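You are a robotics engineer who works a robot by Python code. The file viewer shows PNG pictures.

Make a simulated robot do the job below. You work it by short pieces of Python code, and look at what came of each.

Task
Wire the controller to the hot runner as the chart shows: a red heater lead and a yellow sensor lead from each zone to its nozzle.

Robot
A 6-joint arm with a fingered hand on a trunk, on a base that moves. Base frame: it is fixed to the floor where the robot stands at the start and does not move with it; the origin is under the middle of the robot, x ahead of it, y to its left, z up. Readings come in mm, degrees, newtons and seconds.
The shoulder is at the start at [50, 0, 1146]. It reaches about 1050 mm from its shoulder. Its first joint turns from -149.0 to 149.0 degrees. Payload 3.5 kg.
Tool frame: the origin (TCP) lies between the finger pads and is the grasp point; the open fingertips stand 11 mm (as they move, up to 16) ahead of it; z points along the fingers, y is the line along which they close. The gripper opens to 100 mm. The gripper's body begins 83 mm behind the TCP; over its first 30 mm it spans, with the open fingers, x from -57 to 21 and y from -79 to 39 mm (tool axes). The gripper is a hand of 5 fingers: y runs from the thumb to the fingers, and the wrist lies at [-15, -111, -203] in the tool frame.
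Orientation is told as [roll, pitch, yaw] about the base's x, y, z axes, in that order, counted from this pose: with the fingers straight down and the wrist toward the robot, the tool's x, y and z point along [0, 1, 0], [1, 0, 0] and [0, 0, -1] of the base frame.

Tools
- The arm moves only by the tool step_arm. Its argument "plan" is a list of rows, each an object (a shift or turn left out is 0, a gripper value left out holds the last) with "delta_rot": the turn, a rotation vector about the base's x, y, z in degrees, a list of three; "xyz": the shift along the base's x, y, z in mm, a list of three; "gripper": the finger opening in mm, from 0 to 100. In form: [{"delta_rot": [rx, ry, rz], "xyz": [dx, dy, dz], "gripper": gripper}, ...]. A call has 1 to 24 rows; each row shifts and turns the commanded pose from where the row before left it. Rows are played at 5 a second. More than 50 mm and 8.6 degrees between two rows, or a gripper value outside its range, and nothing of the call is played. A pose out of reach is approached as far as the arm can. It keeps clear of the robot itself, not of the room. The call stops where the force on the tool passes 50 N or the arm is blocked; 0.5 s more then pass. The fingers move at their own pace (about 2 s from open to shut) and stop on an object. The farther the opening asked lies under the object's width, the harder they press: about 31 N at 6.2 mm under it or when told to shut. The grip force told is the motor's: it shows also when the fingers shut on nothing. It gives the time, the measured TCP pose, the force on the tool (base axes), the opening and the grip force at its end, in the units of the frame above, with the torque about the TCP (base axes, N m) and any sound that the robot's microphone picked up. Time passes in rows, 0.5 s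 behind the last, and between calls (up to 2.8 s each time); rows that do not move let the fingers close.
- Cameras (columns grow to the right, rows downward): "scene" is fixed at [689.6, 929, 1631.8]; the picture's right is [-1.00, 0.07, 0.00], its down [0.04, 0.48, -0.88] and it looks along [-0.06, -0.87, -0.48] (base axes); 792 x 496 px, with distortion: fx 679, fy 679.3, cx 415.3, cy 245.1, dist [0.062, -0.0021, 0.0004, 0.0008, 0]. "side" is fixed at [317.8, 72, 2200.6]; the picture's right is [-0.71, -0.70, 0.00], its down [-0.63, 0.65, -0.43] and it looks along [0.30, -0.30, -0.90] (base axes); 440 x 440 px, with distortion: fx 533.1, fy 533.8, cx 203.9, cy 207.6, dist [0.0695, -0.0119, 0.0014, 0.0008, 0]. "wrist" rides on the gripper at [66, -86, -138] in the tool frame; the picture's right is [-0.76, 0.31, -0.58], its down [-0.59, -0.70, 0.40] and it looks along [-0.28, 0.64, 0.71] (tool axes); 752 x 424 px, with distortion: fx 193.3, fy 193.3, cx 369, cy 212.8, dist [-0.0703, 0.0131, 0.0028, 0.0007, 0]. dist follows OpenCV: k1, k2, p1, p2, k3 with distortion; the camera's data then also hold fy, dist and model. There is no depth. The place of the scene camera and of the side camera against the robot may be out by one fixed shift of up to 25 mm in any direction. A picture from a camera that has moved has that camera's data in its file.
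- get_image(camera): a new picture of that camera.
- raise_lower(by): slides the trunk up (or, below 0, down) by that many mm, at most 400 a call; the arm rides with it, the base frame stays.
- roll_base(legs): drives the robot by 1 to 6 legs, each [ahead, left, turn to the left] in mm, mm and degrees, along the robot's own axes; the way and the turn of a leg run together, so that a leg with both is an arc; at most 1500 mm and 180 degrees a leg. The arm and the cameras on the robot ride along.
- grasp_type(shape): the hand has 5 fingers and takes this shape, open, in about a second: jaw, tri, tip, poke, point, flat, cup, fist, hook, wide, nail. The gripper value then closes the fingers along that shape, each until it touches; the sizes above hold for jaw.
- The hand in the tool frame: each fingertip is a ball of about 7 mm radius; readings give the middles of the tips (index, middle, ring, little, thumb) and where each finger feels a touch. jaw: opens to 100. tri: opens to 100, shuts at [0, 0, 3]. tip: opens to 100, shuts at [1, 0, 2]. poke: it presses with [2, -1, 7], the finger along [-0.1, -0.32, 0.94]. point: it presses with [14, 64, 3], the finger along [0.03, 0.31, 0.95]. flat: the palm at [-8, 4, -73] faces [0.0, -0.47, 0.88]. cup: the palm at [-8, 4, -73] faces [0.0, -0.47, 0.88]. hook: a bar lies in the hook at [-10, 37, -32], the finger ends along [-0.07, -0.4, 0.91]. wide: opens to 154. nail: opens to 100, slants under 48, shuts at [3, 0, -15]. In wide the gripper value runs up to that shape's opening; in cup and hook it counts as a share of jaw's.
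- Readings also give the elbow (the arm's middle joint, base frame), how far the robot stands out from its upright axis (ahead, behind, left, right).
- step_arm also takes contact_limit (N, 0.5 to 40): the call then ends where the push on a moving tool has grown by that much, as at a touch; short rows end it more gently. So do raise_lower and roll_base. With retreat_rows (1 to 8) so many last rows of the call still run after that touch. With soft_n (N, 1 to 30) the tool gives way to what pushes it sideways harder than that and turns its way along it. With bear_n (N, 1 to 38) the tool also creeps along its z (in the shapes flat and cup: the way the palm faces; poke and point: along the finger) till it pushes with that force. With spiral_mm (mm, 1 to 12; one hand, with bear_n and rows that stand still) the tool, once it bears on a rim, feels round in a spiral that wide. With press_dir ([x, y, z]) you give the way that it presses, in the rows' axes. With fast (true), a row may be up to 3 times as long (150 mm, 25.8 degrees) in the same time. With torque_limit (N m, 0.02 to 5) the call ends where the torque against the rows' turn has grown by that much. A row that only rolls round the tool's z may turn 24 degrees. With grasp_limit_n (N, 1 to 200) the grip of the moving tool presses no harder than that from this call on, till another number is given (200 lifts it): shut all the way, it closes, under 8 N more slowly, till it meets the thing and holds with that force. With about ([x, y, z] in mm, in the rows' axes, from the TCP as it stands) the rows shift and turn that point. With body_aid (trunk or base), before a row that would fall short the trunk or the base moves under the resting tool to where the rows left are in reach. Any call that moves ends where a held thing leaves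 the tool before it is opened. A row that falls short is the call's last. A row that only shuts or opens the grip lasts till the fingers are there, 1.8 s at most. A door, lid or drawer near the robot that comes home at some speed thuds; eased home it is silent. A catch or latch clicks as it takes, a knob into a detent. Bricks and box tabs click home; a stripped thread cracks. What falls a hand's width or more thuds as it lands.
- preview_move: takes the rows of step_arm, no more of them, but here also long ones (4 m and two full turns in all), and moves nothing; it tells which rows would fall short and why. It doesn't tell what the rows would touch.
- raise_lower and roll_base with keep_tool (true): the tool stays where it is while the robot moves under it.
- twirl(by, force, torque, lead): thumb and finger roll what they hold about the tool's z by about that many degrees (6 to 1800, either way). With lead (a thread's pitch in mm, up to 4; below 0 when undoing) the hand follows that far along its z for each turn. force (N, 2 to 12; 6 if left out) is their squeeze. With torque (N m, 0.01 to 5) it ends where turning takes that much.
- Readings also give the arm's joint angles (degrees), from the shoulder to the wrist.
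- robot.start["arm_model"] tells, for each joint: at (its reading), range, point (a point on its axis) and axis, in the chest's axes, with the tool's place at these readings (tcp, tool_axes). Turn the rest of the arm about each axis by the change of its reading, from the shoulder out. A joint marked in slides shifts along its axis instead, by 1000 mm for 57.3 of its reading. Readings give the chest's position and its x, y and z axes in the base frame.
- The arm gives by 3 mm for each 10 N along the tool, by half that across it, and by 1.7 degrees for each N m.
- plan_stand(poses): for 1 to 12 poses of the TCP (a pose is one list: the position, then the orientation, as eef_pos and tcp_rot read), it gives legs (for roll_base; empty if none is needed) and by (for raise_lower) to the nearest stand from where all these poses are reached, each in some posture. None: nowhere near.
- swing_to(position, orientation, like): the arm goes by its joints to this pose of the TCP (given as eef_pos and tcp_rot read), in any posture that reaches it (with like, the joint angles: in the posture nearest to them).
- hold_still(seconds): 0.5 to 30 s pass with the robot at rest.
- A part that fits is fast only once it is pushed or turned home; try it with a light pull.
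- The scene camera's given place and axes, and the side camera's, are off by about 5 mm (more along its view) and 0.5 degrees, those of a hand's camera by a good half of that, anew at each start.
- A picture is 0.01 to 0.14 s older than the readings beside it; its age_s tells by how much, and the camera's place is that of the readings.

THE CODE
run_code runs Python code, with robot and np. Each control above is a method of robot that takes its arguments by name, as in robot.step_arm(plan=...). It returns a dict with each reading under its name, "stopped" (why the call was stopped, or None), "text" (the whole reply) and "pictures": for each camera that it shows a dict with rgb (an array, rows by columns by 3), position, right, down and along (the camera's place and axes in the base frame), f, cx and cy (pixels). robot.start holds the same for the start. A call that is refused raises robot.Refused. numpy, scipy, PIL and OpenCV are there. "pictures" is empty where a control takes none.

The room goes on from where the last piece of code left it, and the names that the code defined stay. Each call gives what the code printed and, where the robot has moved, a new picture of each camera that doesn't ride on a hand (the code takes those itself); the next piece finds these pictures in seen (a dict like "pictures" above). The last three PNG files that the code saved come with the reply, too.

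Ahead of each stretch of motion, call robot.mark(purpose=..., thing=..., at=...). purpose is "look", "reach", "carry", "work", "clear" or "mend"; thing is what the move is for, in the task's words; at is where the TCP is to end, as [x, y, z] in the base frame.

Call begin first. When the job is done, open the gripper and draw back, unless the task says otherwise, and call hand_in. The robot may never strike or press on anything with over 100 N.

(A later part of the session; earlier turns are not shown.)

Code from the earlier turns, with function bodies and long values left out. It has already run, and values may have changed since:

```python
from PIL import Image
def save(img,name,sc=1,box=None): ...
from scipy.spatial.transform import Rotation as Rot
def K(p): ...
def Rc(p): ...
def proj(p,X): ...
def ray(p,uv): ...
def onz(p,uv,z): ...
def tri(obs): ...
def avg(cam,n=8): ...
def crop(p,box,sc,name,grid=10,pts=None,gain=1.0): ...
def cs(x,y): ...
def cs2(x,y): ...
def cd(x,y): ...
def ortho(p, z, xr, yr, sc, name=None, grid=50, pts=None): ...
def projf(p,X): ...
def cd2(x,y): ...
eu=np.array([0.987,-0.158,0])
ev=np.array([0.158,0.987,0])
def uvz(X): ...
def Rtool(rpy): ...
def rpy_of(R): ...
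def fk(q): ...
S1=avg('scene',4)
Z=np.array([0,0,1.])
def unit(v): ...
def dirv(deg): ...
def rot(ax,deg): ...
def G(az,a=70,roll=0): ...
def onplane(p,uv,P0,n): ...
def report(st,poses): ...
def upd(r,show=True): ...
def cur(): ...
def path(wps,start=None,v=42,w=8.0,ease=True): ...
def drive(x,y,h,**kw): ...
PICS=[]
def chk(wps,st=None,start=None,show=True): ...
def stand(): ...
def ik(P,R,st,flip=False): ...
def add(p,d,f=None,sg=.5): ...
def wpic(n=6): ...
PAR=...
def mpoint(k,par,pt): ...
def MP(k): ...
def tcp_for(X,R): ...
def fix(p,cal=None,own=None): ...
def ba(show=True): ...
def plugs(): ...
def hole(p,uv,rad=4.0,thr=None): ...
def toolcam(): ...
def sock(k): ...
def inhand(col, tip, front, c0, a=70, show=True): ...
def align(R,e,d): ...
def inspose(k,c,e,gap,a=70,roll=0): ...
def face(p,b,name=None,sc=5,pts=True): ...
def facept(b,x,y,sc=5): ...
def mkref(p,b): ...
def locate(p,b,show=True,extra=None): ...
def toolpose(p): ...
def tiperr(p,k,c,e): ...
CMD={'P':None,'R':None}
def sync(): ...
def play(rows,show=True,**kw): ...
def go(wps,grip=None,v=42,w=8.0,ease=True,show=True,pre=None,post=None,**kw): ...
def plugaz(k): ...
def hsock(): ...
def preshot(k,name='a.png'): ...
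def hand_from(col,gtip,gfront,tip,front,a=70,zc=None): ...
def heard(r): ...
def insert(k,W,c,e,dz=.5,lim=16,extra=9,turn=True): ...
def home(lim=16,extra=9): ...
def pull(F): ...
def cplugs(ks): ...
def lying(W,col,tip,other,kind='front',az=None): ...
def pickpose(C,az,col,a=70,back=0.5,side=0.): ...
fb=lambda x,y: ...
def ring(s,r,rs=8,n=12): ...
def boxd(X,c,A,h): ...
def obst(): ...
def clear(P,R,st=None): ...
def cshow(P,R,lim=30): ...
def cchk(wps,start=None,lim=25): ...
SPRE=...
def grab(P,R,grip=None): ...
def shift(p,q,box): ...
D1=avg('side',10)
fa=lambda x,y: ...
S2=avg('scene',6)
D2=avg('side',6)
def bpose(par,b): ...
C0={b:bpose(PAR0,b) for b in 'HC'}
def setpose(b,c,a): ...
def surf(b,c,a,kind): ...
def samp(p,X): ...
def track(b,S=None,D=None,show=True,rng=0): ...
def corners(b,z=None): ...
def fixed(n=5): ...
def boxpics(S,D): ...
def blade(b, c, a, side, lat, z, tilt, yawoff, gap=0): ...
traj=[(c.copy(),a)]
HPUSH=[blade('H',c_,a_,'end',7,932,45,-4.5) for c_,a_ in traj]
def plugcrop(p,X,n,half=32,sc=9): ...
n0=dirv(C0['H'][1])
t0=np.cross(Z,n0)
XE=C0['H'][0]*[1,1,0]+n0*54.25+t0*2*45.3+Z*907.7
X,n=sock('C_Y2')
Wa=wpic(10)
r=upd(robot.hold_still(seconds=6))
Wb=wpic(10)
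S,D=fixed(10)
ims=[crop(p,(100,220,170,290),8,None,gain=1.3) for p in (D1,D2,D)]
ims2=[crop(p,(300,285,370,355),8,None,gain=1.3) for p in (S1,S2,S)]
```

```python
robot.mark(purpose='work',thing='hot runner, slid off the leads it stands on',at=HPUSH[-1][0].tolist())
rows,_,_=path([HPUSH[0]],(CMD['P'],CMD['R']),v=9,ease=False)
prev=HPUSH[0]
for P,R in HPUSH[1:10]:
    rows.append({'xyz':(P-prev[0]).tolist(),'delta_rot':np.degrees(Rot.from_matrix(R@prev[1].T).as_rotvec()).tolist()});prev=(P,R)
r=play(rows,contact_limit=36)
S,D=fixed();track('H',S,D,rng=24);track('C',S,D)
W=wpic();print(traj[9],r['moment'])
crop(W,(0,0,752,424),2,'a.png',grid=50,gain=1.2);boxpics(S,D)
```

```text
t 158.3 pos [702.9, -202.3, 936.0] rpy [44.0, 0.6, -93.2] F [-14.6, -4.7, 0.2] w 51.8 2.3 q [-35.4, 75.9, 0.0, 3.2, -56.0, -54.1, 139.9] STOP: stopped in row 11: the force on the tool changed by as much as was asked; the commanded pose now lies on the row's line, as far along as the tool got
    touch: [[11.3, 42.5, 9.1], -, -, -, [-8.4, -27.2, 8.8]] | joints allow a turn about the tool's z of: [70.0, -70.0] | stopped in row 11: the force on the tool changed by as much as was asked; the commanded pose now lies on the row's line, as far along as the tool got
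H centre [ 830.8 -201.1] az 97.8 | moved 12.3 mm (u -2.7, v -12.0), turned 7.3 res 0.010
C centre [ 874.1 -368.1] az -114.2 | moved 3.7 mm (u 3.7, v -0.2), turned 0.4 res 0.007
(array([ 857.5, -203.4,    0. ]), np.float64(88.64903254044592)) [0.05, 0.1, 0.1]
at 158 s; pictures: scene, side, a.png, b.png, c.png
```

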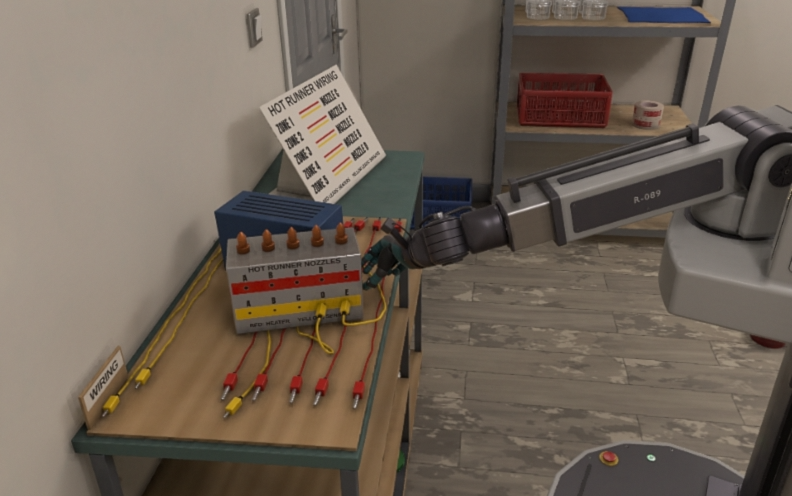

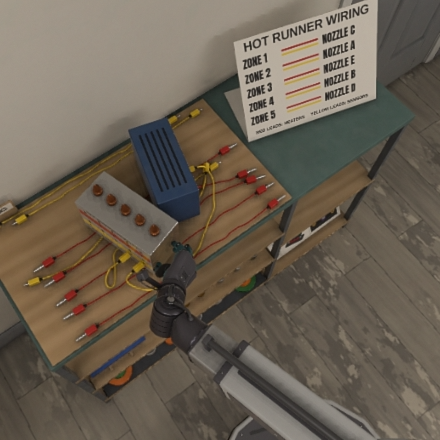

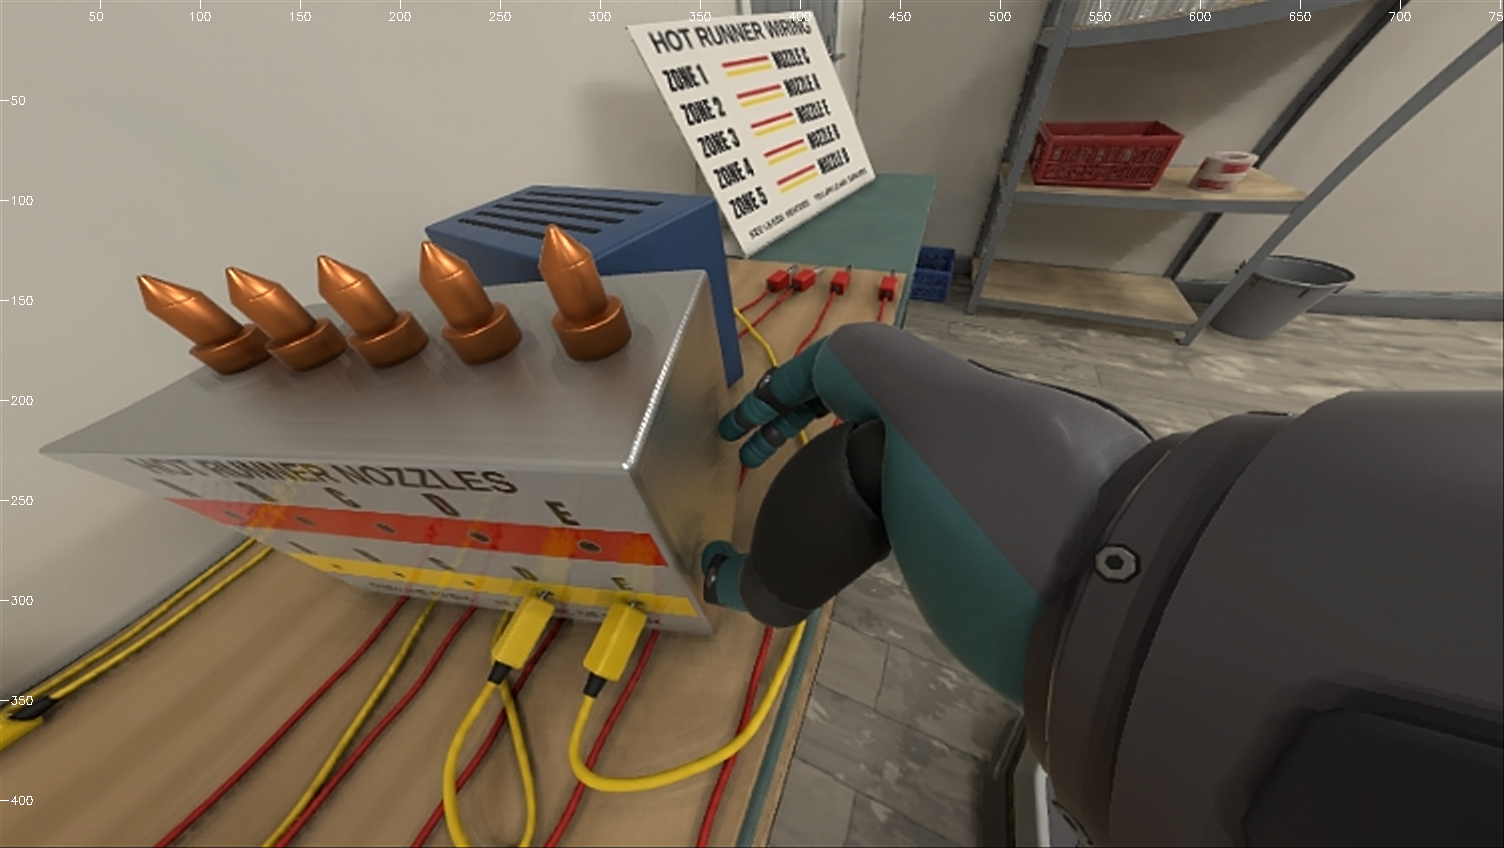

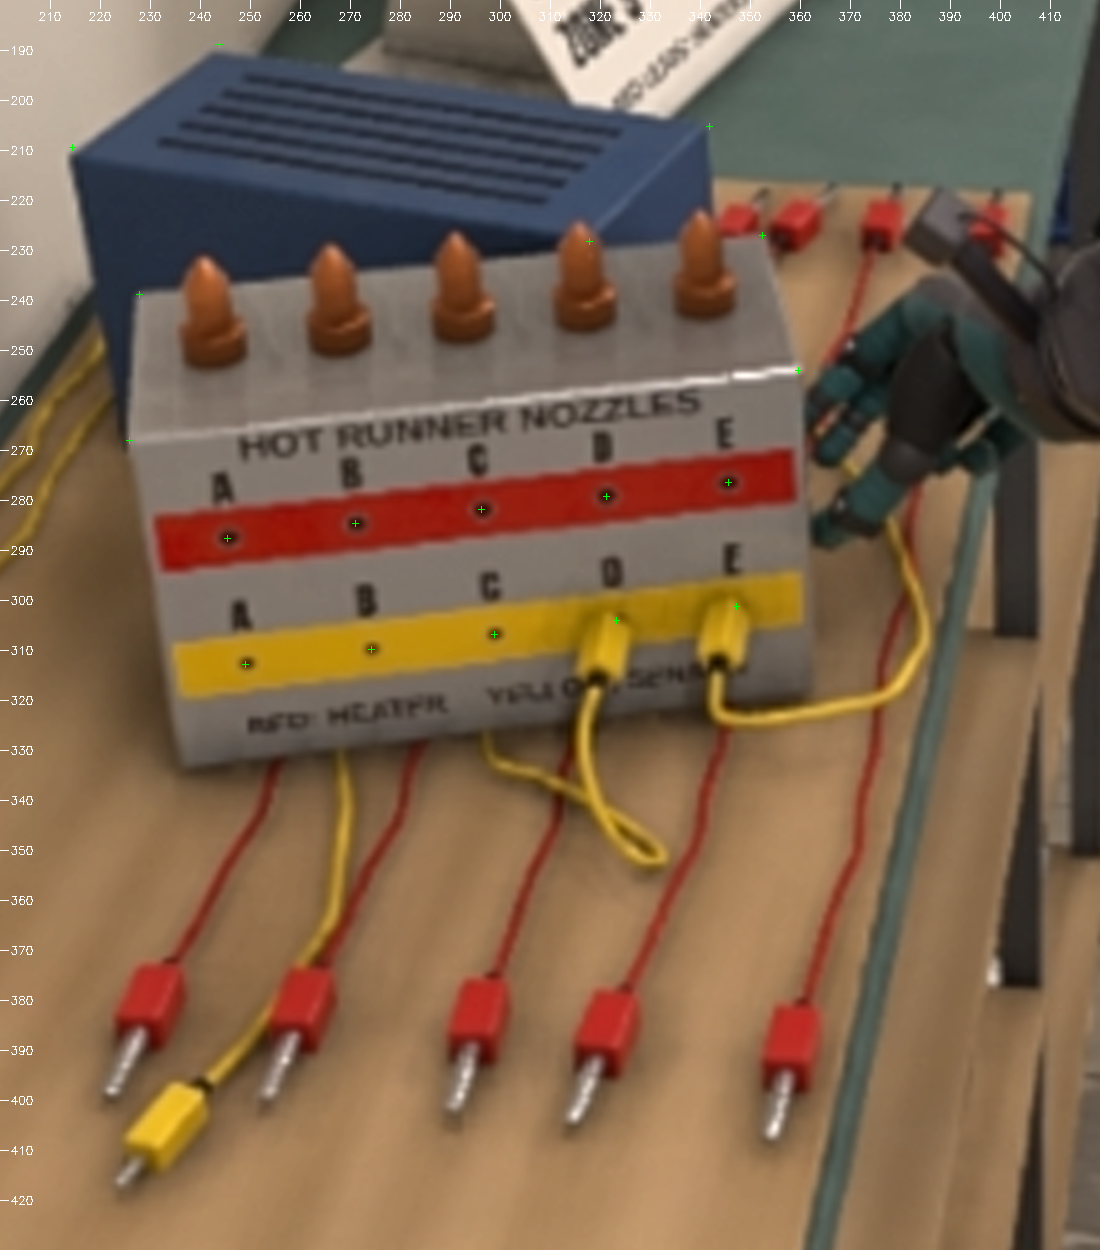

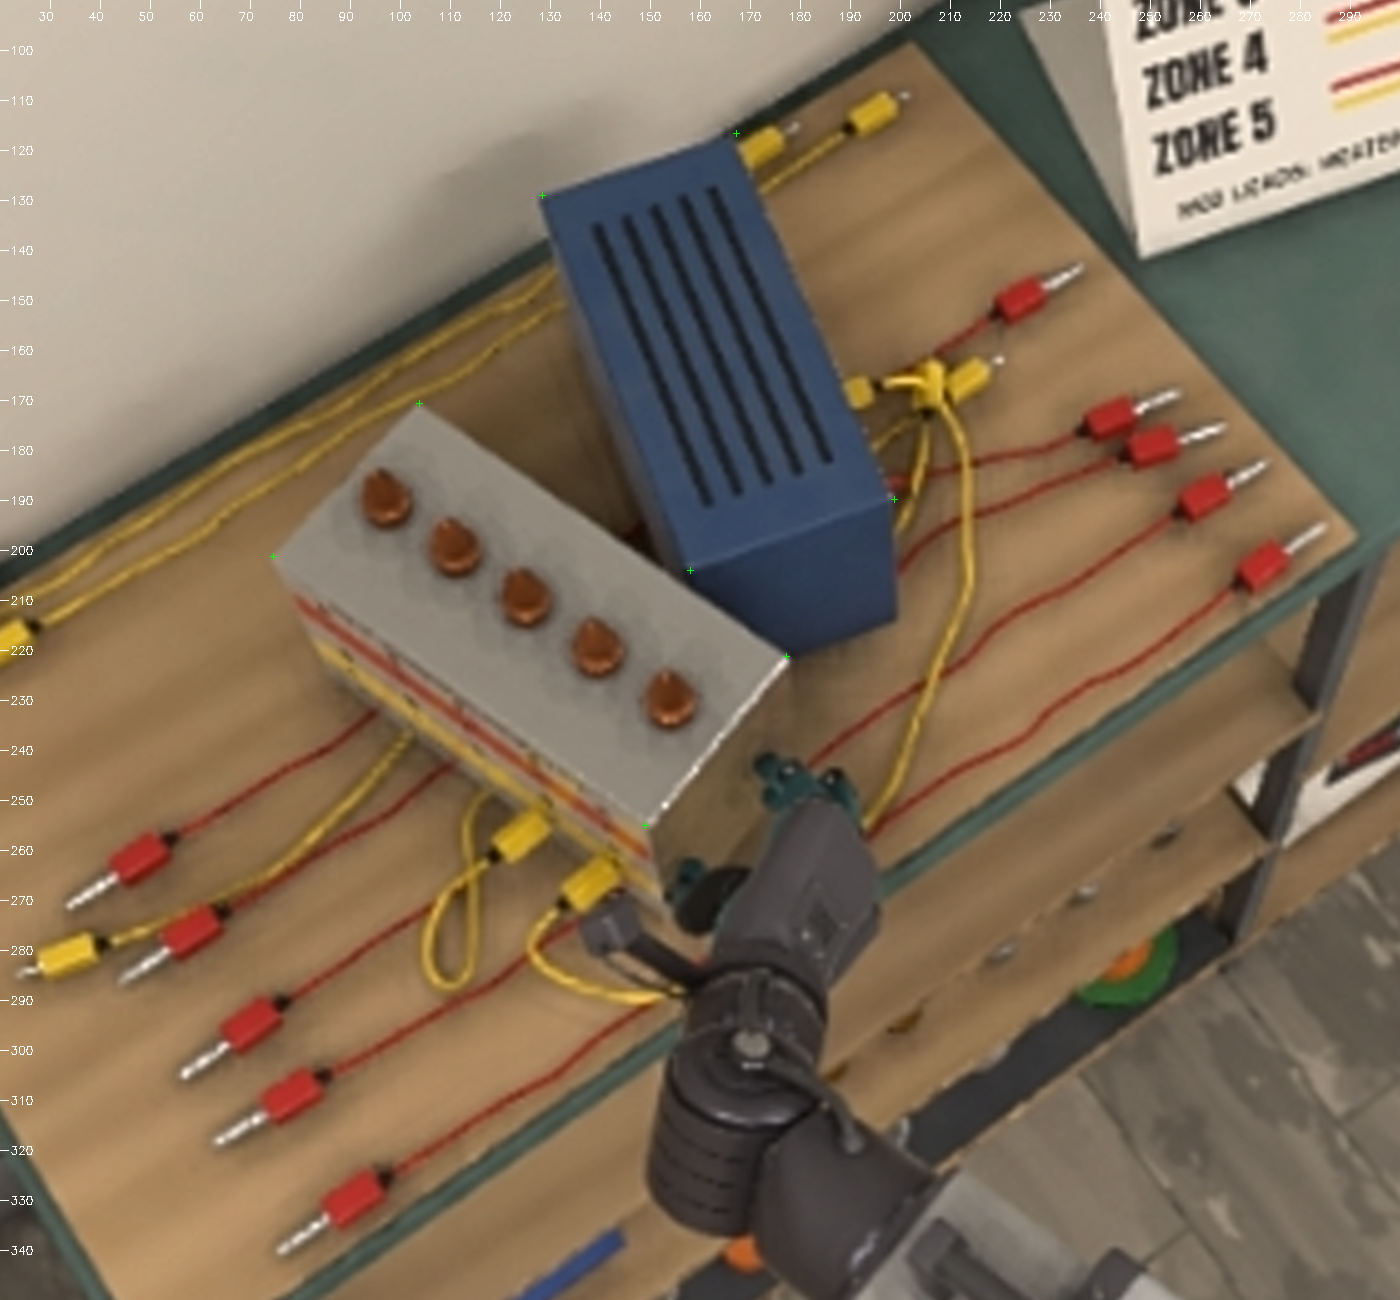

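```python
S,D=fixed(12)
pts=np.vstack([corners('H',864),corners('C',864)])
ortho(S,863,(660,1000),(-200,110),3.5,'a.png',pts=pts) if False else None
o1=ortho(fix(S),863,(660,1000),(-200,110),3.2,None,pts=pts);o2=ortho(fix(D),863,(660,1000),(-200,110),3.2,None,pts=pts)
Image.fromarray(np.hstack([o1,o2])).save('a.png')
o3=ortho(fix(D),863,(580,1060),(-650,-250),3,'b.png',pts=pts)
print(corners('H',864),corners('C',864));print(uvz(pts))
print({k:round(v,2) for k,v in PAR.items()})
```

```text
[[ 940.9 -131.2  864. ]
 [ 706.1 -163.5  864. ]
 [ 720.8 -271.   864. ]
 [ 955.6 -238.7  864. ]] [[ 743.7 -369.   864. ]
 [ 959.9 -466.1  864. ]
 [1004.4 -367.1  864. ]
 [ 788.2 -270.   864. ]]
[[ 949.4   19.2  864. ]
 [ 722.7  -49.8  864. ]
 [ 754.3 -153.5  864. ]
 [ 980.9  -84.6  864. ]
 [ 792.4 -246.7  864. ]
 [1021.1 -308.4  864. ]
 [1049.3 -203.7  864. ]
 [ 820.6 -142.   864. ]]
{'zb': np.float64(859.81), 'hY': np.float64(7.67), 'hR': np.float64(8.67), 'Hx': np.float64(823.46), 'Hy': np.float64(-147.34), 'Ha': np.float64(97.82), 'Hw': np.float64(236.78), 'Hd': np.float64(108.39), 'Ht': np.float64(1007.51), 'Hb': np.float64(865.2), 'Hs': np.float64(45.25), 'HzR': np.float64(962.82), 'HzY': np.float64(907.56), 'Cx': np.float64(851.83), 'Cy': np.float64(-417.55), 'Ca': np.float64(-114.19), 'Cw': np.float64(237.95), 'Cd': np.float64(108.48), 'Ct': np.float64(1007.74), 'Cb': np.float64(865.29), 'Cs': np.float64(45.24), 'CzR': np.float64(962.87), 'CzY': np.float64(907.32)}
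at 158 s; pictures: a.png, b.png
```

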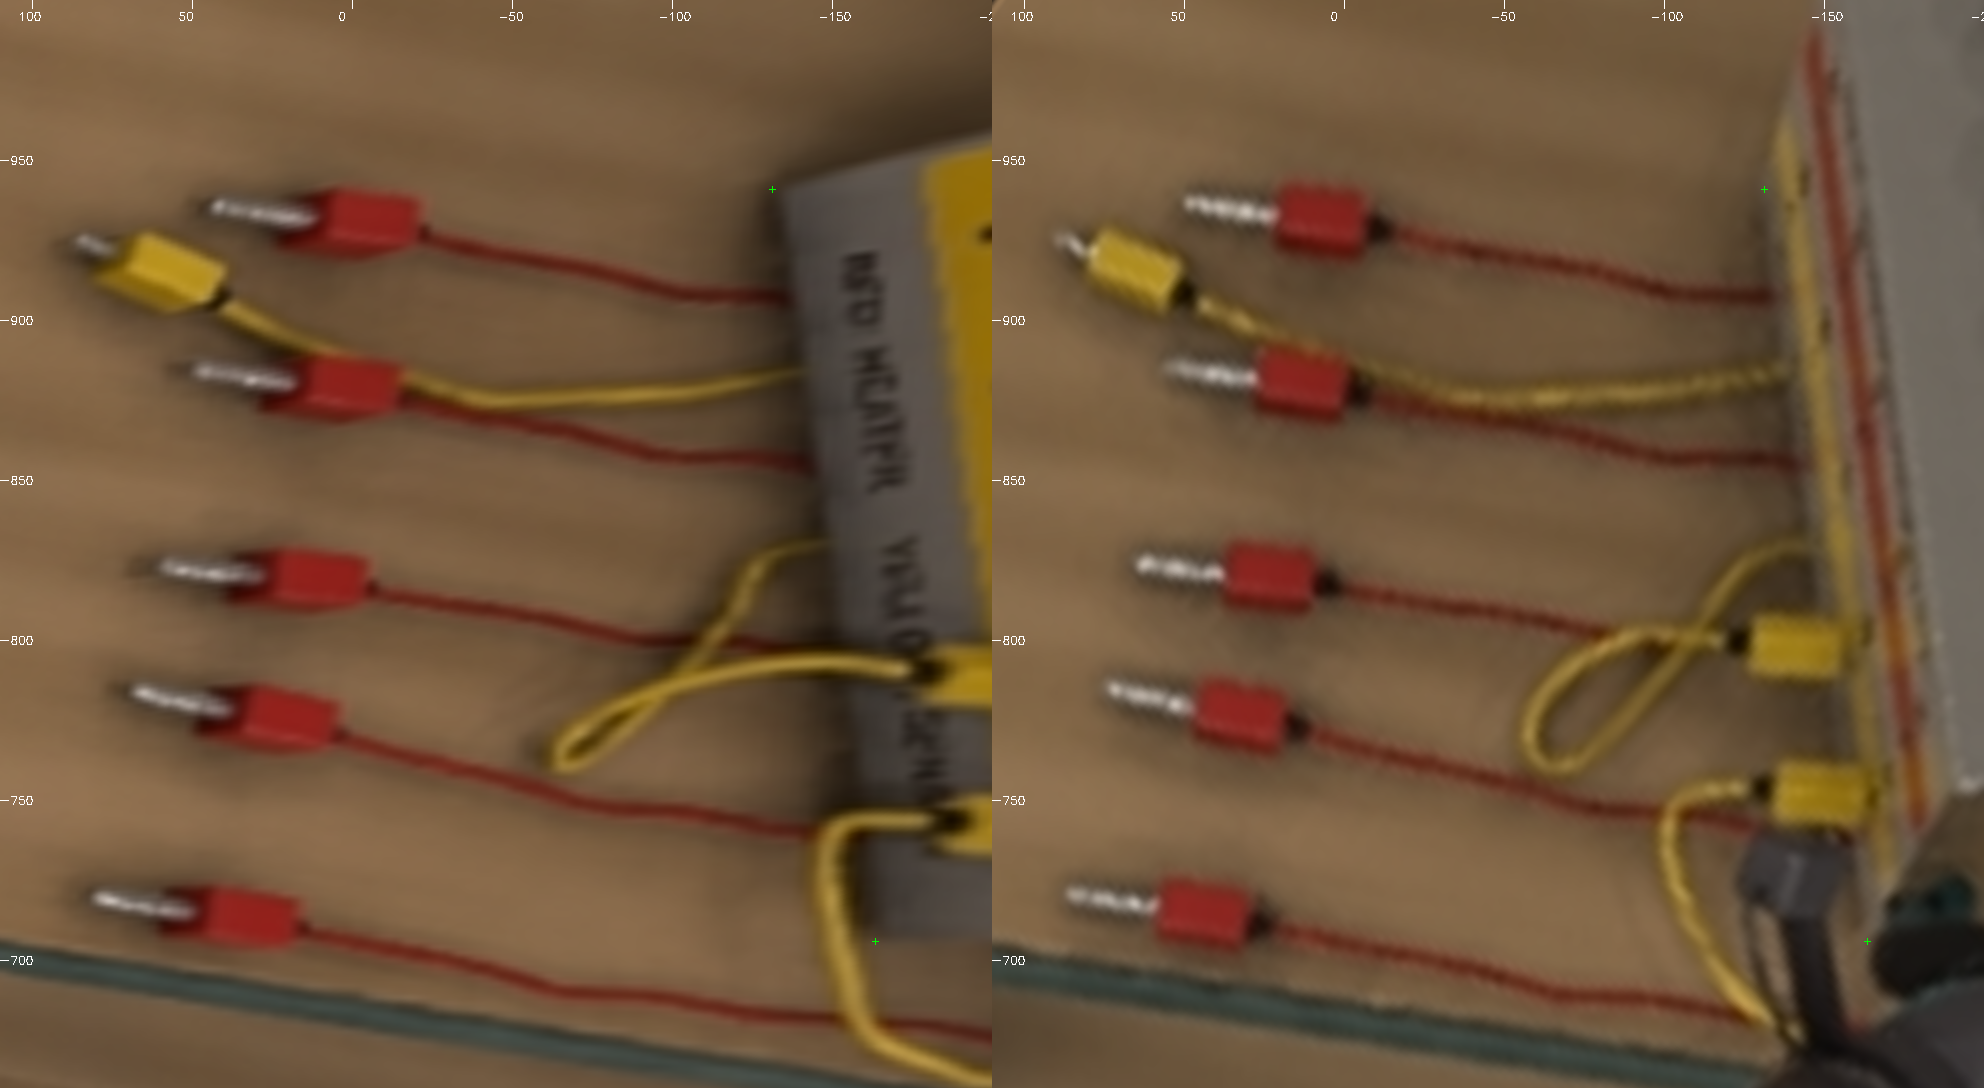

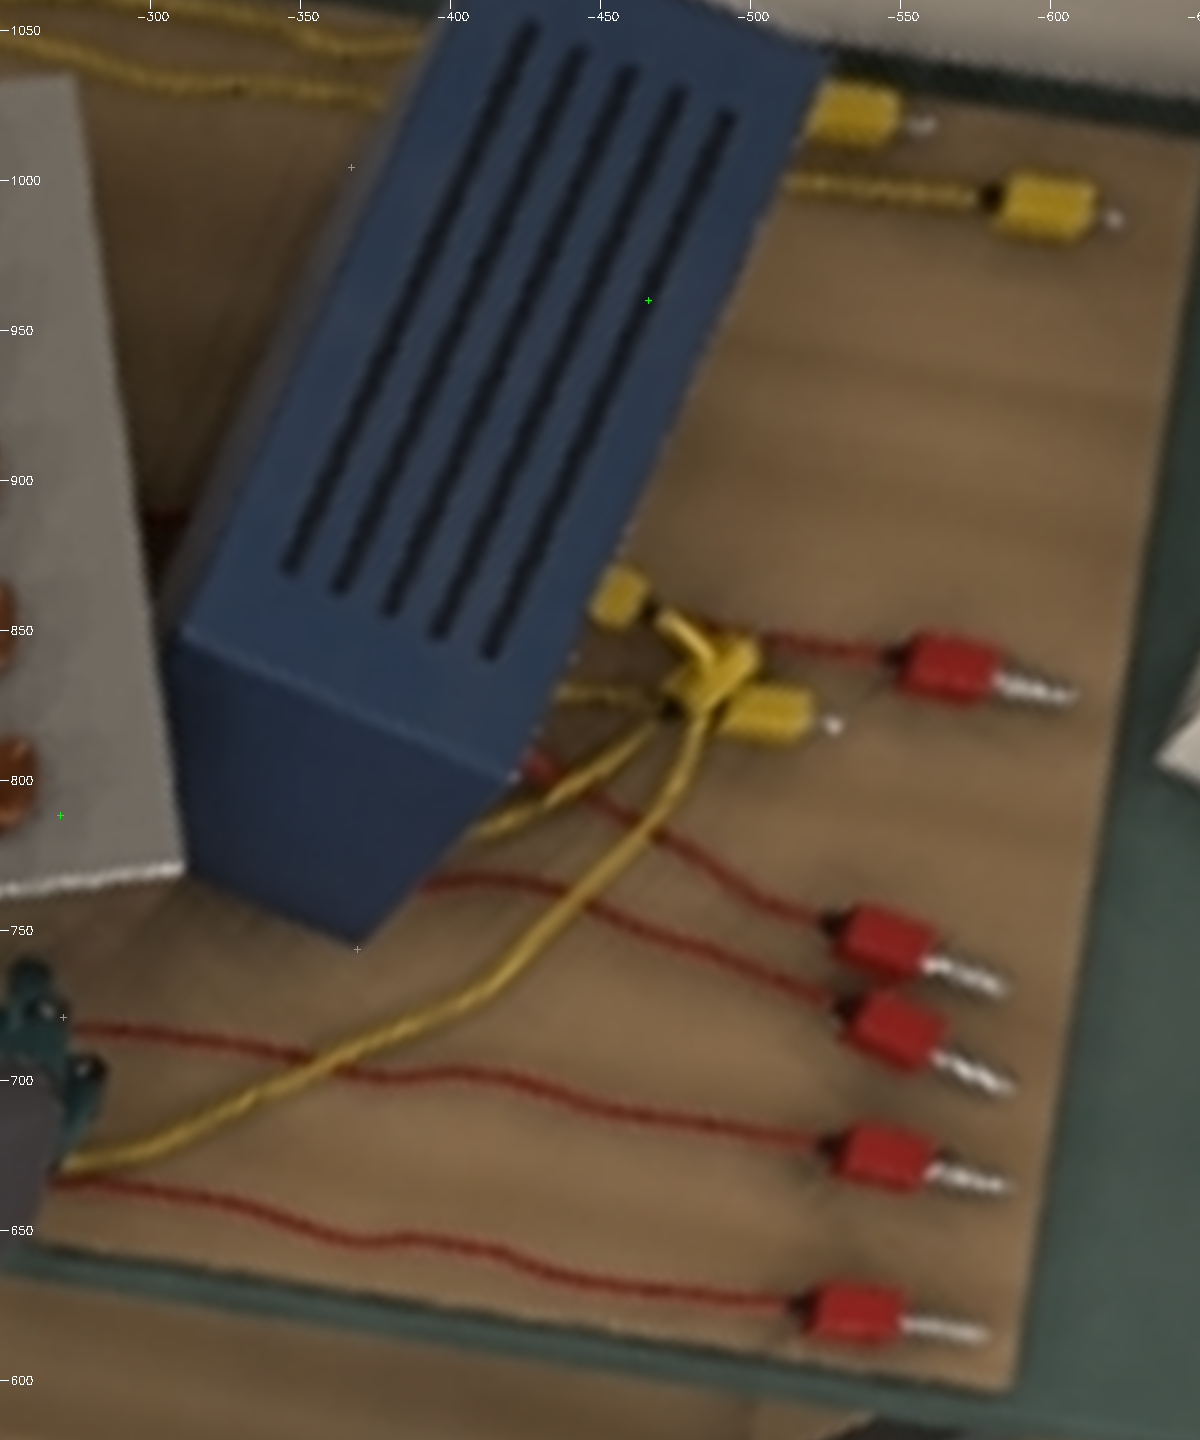

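```python
P,R=cur();print(CMD['P'],P)
d=dirv(-3)
r=play([{'xyz':(d*2.2+Z*.35).tolist()}]*8+[{},{}])
print(r['moment'],CMD['P'])
S,D=fixed();track('H',S,D)
W2=wpic();crop(W2,(0,0,752,424),2,'a.png',grid=50,gain=1.2)
```

```text
[ 702.9 -202.3  936. ] [ 702.9 -202.3  936. ]
t 160.8 pos [709.6, -203.3, 941.7] rpy [43.4, 0.3, -94.6] F [-44.7, -0.4, 3.4] w 52.8 1.1 q [-35.4, 76.7, 0.0, 3.9, -55.3, -56.1, 139.2]  
    mean force: [-44.76, 0.53, 4.09] | touch: [[6.0, 40.4, 9.1], -, -, -, [-16.1, -26.8, 9.1]] | joints allow a turn about the tool's z of: [70.0, -70.0]
[-0.02, 0.47, -0.41] [ 720.5 -203.2  938.8]
H centre [ 831.8 -201.3] az 98.1 | moved 12.2 mm (u -1.7, v -12.1), turned 7.6 res 0.010
at 161 s; pictures: scene, side, a.png
```

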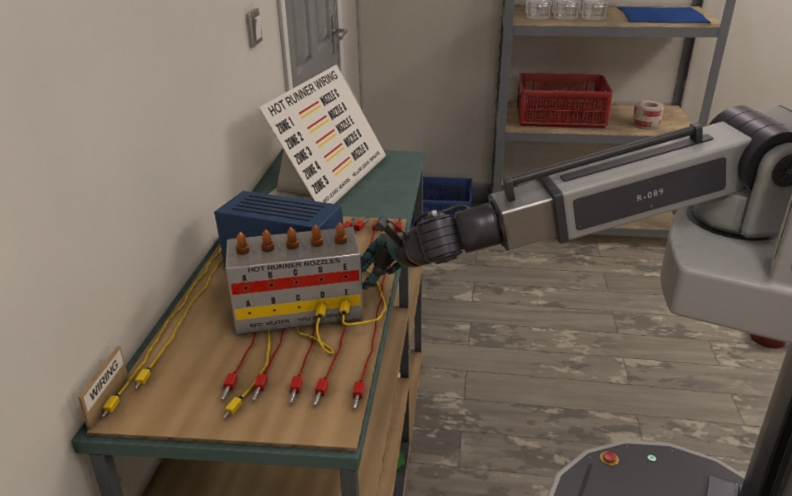

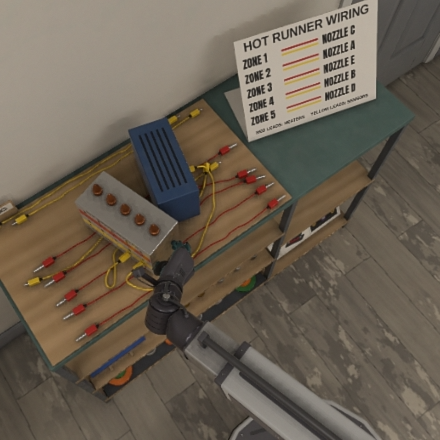

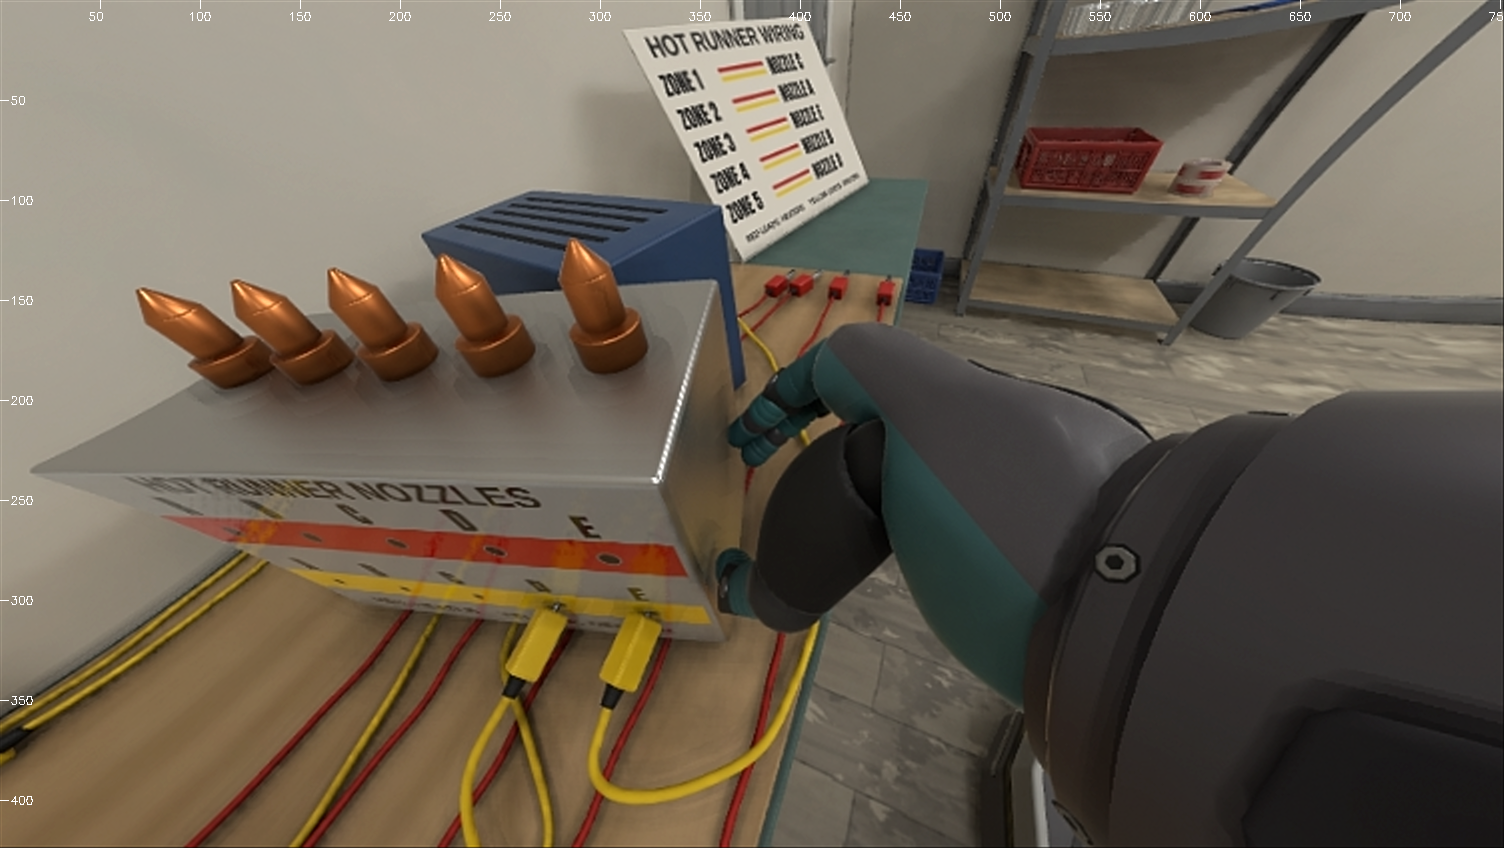

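```python
r=play([{'xyz':(-d*.6+Z*2.5).tolist()}]*4+[{},{},{}])
print(r['moment'],CMD['P'],r['fingertips'])
S,D=fixed();track('H',S,D)
W3=wpic();crop(W3,(0,0,752,424),2,'a.png',grid=50,gain=1.2)
```

```text
t 162.4 pos [711.0, -203.3, 943.8] rpy [43.2, 0.7, -94.8] F [-37.7, -3.1, -17.8] w 53.6 0.2 q [-35.4, 77.1, 0.0, 3.8, -54.7, -56.4, 138.8]  
    mean force: [-37.76, -2.13, -18.55] | touch: [[2.5, 40.6, 7.9], -, -, -, [-17.1, -27.4, 9.2]] | joints allow a turn about the tool's z of: [70.0, -70.0]
[0.18, 0.39, -0.51] [ 718.1 -203.1  948.8] [[0.6, 37.5, 3.4], [-9.8, 32.7, 2.4], [-23.8, -17.2, -43.0], [-32.9, -15.7, -50.6], [-19.1, -25.1, -1.6]]
H centre [ 832.1 -201.5] az 98.2 | moved 12.3 mm (u -1.4, v -12.2), turned 7.7 res 0.011
at 162 s; pictures: scene, side, a.png
```

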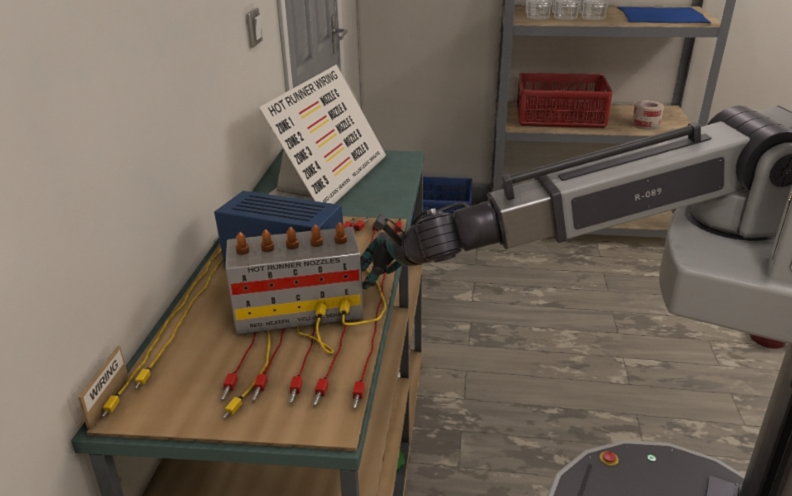

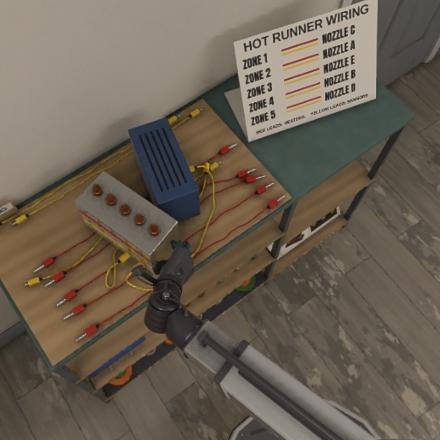

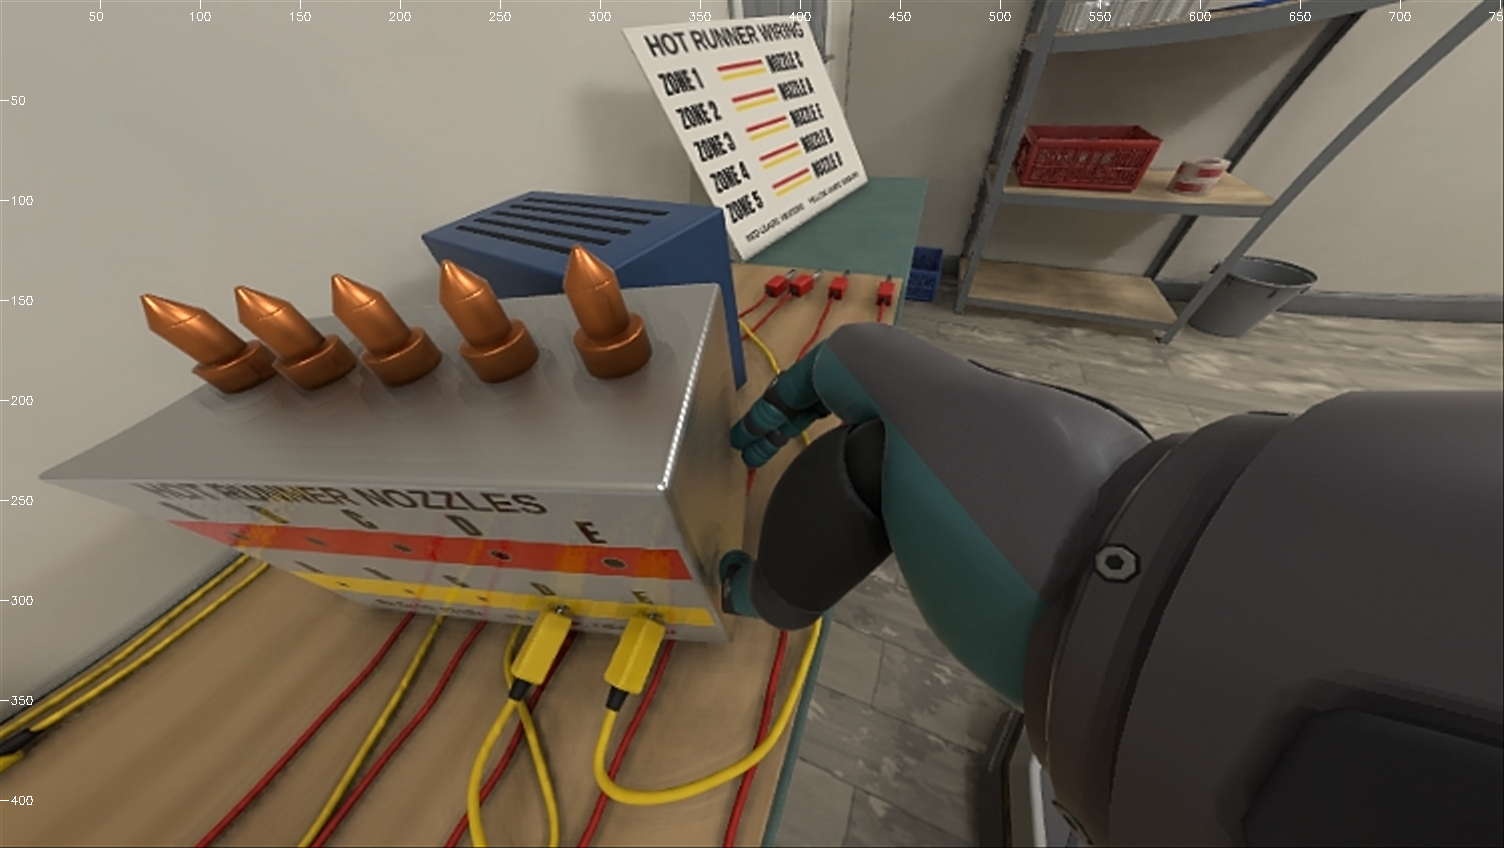

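```python
S,D=fixed(16)
for nm,bx in dict(nozA=(232,228,252,255),nozE=(330,220,350,246),redA=(232,272,256,295),redE=(335,262,358,284),botA=(236,303,262,336),botE=(300,312,340,326),ctrl=(215,192,300,228),sign=(80,345,130,420),chart=(270,110,380,190)).items():
    print(nm,shift(S2,S,bx))
for nm,bx in dict(nozA=(88,180,106,198),nozE=(145,221,163,239),ctrl=(130,120,190,190),chart=(250,20,370,130)).items():
    print('side',nm,shift(D2,D,bx))
for W_ in (PICS[38],PICS[-3],W2,W3): locate(W_,'H')
```

```text
nozA ([-0.7599999904632568, 0.18000000715255737], 0.988)
nozE ([-1.1399999856948853, 0.11999999731779099], 0.383)
redA ([-0.5600000023841858, 0.1899999976158142], 0.984)
redE ([-0.4099999964237213, -0.4300000071525574], 0.863)
botA ([-0.25999999046325684, 0.1599999964237213], 0.967)
botE ([0.1599999964237213, -0.25], 0.93)
ctrl ([-0.1599999964237213, -0.05000000074505806], 0.982)
sign ([-0.0, -0.009999999776482582], 0.998)
chart ([-0.49000000953674316, 0.28999999165534973], 0.44)
side nozA ([-0.25, -0.25], 0.921)
side nozE ([-0.5, -0.550000011920929], 0.836)
side ctrl ([-0.14000000059604645, -0.30000001192092896], 0.911)
side chart ([0.0, 0.0], 1.0)
own [0.03, -1.2, -0.78, 0.03, 0.17, 0.32] corr 0.84
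own [0.3, -2.04, 0.02, 0.1, 0.19, 0.41] corr 0.91
own [-0.68, -1.28, -1.5, -0.02, -0.05, 0.33] corr 0.90
own [0.05, -0.96, -1.55, -0.04, -0.23, 0.27] corr 0.90
at 162 s; pictures: none, as the robot has not moved
```

```python
from itertools import permutations
from scipy.optimize import minimize
def toUV(X): X=np.array(X,float);return np.array([X[:2]@eu[:2],X[:2]@ev[:2]])
BA=float(np.degrees(np.arctan2(eu[1],eu[0])))
def boxuv(b):
    c,a=bpose(PAR,b);return np.r_[toUV(c),a-BA-(90 if b=='H' else -90)]
# lanes: exits at HR front, controller front, free lengths now
LN=dict(R1=((907,-136),123,(865,-423),125),Y3=((884,-139),190,(830,-408),68),R2=((855,-143),137,(815,-401),139),Y4=((830,-146),225,(780,-385),93),R3=((797,-151),154,(762,-377),158),R4=((740,-159),173,(722,-268),258))
for k,v in LN.items(): print(k,toUV(v[0]),toUV(v[2]))
print(boxuv('H'),boxuv('C'))
def frame(x,b):
    f=np.radians(x[2]);t=np.array([np.cos(f),np.sin(f)]);n=np.array([-t[1],t[0]])*(1 if b=='H' else -1);return x[:2],t,n
def cor(b,x,lanes,pt,h,lift,dang,W=120,mu=1.):
    # quasi-static: force needed and centre of rotation, push at pt (t,n in box), height h
    c,t,n=frame(x,b);pts=[];z0=[]
    for u in lanes:
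        for v in np.arange(-400,100,6.):
            p=np.array([u,v])
            if abs((p-c)@t)<118 and abs((p-c)@n)<54: pts.append(p);z0.append(0)
    for j in np.arange(-54,55,12.): pts.append(c+t*118*(1)+n*j);z0.append(-4.5)
    pts=np.array(pts);z0=np.array(z0);A=c+t*pt[0]+n*pt[1];d=-n*np.sign(pt[1]);f=np.radians(dang);d=np.array([[np.cos(f),-np.sin(f)],[np.sin(f),np.cos(f)]])@d
    def loads(F):
        B=np.c_[np.ones(len(pts)),(pts-c)/100];g=np.r_[W-lift,(-lift*(A-c)+F*h*d)/100]
        o=minimize(lambda q:1.5*np.sum(np.maximum(B@q+z0,0)**2)-g@q,[.4,0,0],jac=lambda q:3*B.T@np.maximum(B@q+z0,0)-g,method='BFGS');return 3*np.maximum(B@o.x+z0,0)
    F=35
    for it in range(6):
        N=loads(F)
        def need(q):
            r=pts-q;m=(A-q)[0]*d[1]-(A-q)[1]*d[0];return mu*np.sum(N*np.linalg.norm(r,axis=1))/max(abs(m),1e-6)
        o=minimize(need,c-(A-c)*.25,method='Nelder-Mead');F=o.fun
    return F,o.x
for lift in (0,15,25,-15):
  for dang in (0,20):
    F,q=cor('H',boxuv('H'),[755,810,843,866,894,917],(108,54),70,lift,dang);F2,q2=cor('H',boxuv('H'),[755,810,843,866,894,917],(-108,-54),70,lift,dang)
    F3,q3=cor('C',boxuv('C'),[812,833,866,886,921],(108,54),70,lift,-dang);F4,q4=cor('C',boxuv('C'),[812,833,866,886,921],(-108,54),70,lift,dang)
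    print(lift,dang,'Hfar %.0f'%F,q.round(),'Hnearback %.0f'%F2,q2.round(),'Cfar %.0f'%F3,q3.round(),'Cnear %.0f'%F4,q4.round())
```

```text
R1 [916.7   9.1] [ 920.6 -280.8]
Y3 [894.5   2.5] [ 883.7 -271.6]
R2 [866.5  -6.1] [ 867.8 -267. ]
Y4 [842.3 -13. ] [ 830.7 -256.8]
R3 [810.5 -23.1] [ 811.7 -251.7]
R4 [755.5 -40. ] [ 755.  -150.4]
[853.1 -67.4  17.3] [ 920.9 -225.2  -15.1]
0 0 Hfar 48 [ 840. -104.] Hnearback 48 [884. -27.] Cfar 42 [ 903. -192.] Cnear 51 [ 931. -199.]
0 20 Hfar 43 [ 851. -103.] Hnearback 46 [868. -26.] Cfar 40 [ 912. -191.] Cnear 39 [ 924. -199.]
15 0 Hfar 39 [ 821. -114.] Hnearback 34 [892. -23.] Cfar 28 [ 897. -188.] Cnear 49 [1026. -211.]
15 20 Hfar 35 [ 841. -111.] Hnearback 34 [880. -22.] Cfar 27 [ 906. -189.] Cnear 38 [ 931. -192.]
25 0 Hfar 32 [ 811. -121.] Hnearback 25 [894. -21.] Cfar 21 [ 889. -183.] Cnear 39 [1041. -212.]
25 20 Hfar 30 [ 824. -119.] Hnearback 25 [890. -19.] Cfar 19 [ 897. -184.] Cnear 38 [ 979. -189.]
-15 0 Hfar 57 [846. -98.] Hnearback 62 [875. -30.] Cfar 56 [ 906. -194.] Cnear 52 [ 924. -205.]
-15 20 Hfar 50 [863. -95.] Hnearback 59 [863. -28.] Cfar 54 [ 915. -192.] Cnear 42 [ 921. -202.]
at 162 s; pictures: none, as the robot has not moved
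```

```python
def fromUV(q,z=0): return eu*q[0]+ev*q[1]+Z*z
def stroke(b,q,lat,z,a,angs,yawoff=0,roll=0,side=1):
    # hand poses that follow a point of the box's front while the box turns about q (u,v)
    c,az=bpose(PAR,b);n=dirv(az)*side;far=eu*1.;t=np.cross(Z,n);t=t*np.sign(t@eu)
    A=c+n*54.25+t*lat+Z*z;Q=fromUV(q,z);out=[]
    for th in angs:
        Rz=rot(Z,th);nn=Rz@n;R=G(np.degrees(np.arctan2(-nn[1],-nn[0]))+yawoff,a,roll)
        out.append((Q+Rz@(A-Q)+nn*7-R@np.array([3,0,3.]),R,nn))
    return out
for a,yo,rl in ((10,0,0),(20,0,0),(20,20,0),(30,20,0),(20,0,180),(20,20,180)):
    HS=stroke('H',(818,-116),104,942,a,[0,-14,-28],yo,rl)
    for st in ((190,355,-30,1204),(280,340,-30,1204),(300,250,-30,1204),(300,100,-30,1204),(250,250,-30,1204)):
        Q=np.array([ik(P,R,st) for P,R,_ in HS]);print(a,yo,rl,st[:2],'L',Q[:,2].round(),'j5',Q[:,3].round(),'j6',Q[:,4].round(),'j7',Q[:,5].round())
print(ik(*cur(),stand()))
```

```text
10 0 0 (190, 355) L [ 844.  932. 1011.] j5 [-79. -75. -72.] j6 [ -99. -111. -121.] j7 [-168. -167. -165.]
10 0 0 (280, 340) L [758. 845. 925.] j5 [-79. -75. -71.] j6 [ -98. -109. -119.] j7 [-166. -165. -164.]
10 0 0 (300, 250) L [719. 801. 876.] j5 [-76. -72. -69.] j6 [-104. -114. -124.] j7 [-163. -163. -161.]
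10 0 0 (300, 100) L [707. 779. 842.] j5 [-70. -66. -62.] j6 [-116. -124. -132.] j7 [-159. -158. -155.]
10 0 0 (250, 250) L [765. 848. 922.] j5 [-76. -72. -69.] j6 [-105. -115. -125.] j7 [-164. -163. -161.]
20 0 0 (190, 355) L [ 837.  924. 1003.] j5 [-71. -68. -64.] j6 [ -98. -109. -120.] j7 [-175. -172. -168.]
20 0 0 (280, 340) L [750. 837. 917.] j5 [-71. -68. -64.] j6 [ -97. -108. -118.] j7 [-173. -171. -168.]
20 0 0 (300, 250) L [709. 792. 867.] j5 [-69. -65. -61.] j6 [-103. -113. -122.] j7 [-170. -168. -164.]
20 0 0 (300, 100) L [697. 769. 831.] j5 [-63. -59. -54.] j6 [-114. -122. -130.] j7 [-165. -162. -157.]
20 0 0 (250, 250) L [756. 839. 913.] j5 [-69. -65. -61.] j6 [-104. -114. -123.] j7 [-171. -168. -165.]
20 20 0 (190, 355) L [761. 848. 929.] j5 [-77. -73. -70.] j6 [ -79.  -91. -102.] j7 [-179. -177. -175.]
20 20 0 (280, 340) L [675. 761. 843.] j5 [-77. -74. -70.] j6 [ -77.  -90. -101.] j7 [-177. -176. -174.]
20 20 0 (300, 250) L [634. 717. 795.] j5 [-75. -72. -68.] j6 [ -84.  -95. -105.] j7 [-174. -173. -171.]
20 20 0 (300, 100) L [623. 698. 766.] j5 [-70. -67. -64.] j6 [ -97. -106. -115.] j7 [-170. -168. -166.]
20 20 0 (250, 250) L [681. 764. 841.] j5 [-75. -71. -68.] j6 [ -85.  -96. -107.] j7 [-175. -174. -172.]
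30 20 0 (190, 355) L [761. 847. 927.] j5 [-68. -66. -63.] j6 [ -80.  -92. -102.] j7 [171. 174. 178.]
30 20 0 (280, 340) L [674. 759. 840.] j5 [-69. -66. -63.] j6 [ -78.  -90. -101.] j7 [172. 175. 179.]
30 20 0 (300, 250) L [631. 714. 790.] j5 [-67. -64. -61.] j6 [ -84.  -95. -105.] j7 [ 176.  179. -178.]
30 20 0 (300, 100) L [618. 692. 758.] j5 [-63. -60. -56.] j6 [ -96. -106. -114.] j7 [-178. -175. -171.]
30 20 0 (250, 250) L [678. 761. 837.] j5 [-67. -64. -61.] j6 [ -85.  -96. -106.] j7 [ 175.  178. -178.]
20 0 180 (190, 355) L [693. 756. 823.] j5 [-157. -138. -125.] j6 [-46. -52. -60.] j7 [56. 39. 26.]
20 0 180 (280, 340) L [617. 677. 742.] j5 [-162. -142. -128.] j6 [-49. -53. -60.] j7 [61. 43. 30.]
20 0 180 (300, 250) L [570. 630. 695.] j5 [-153. -136. -124.] j6 [-54. -59. -66.] j7 [54. 39. 27.]
20 0 180 (300, 100) L [545. 606. 667.] j5 [-136. -124. -116.] j6 [-64. -70. -78.] j7 [41. 30. 22.]
20 0 180 (250, 250) L [610. 672. 737.] j5 [-150. -134. -122.] j6 [-53. -58. -66.] j7 [51. 36. 25.]
20 20 180 (190, 355) L [678. 720. 771.] j5 [ 166. -170. -149.] j6 [-45. -42. -46.] j7 [91. 68. 48.]
20 20 180 (280, 340) L [606. 645. 694.] j5 [ 161. -175. -153.] j6 [-49. -45. -47.] j7 [94. 73. 53.]
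20 20 180 (300, 250) L [550. 592. 642.] j5 [ 171. -166. -146.] j6 [-51. -49. -52.] j7 [85. 65. 48.]
20 20 180 (300, 100) L [508. 554. 605.] j5 [-166. -147. -133.] j6 [-55. -57. -62.] j7 [66. 50. 37.]
20 20 180 (250, 250) L [587. 631. 682.] j5 [ 175. -162. -144.] j6 [-49. -48. -52.] j7 [82. 62. 44.]
[-35.7  77.2 546.8 -55.  -56.7 139.1]
at 162 s; pictures: none, as the robot has not moved
```

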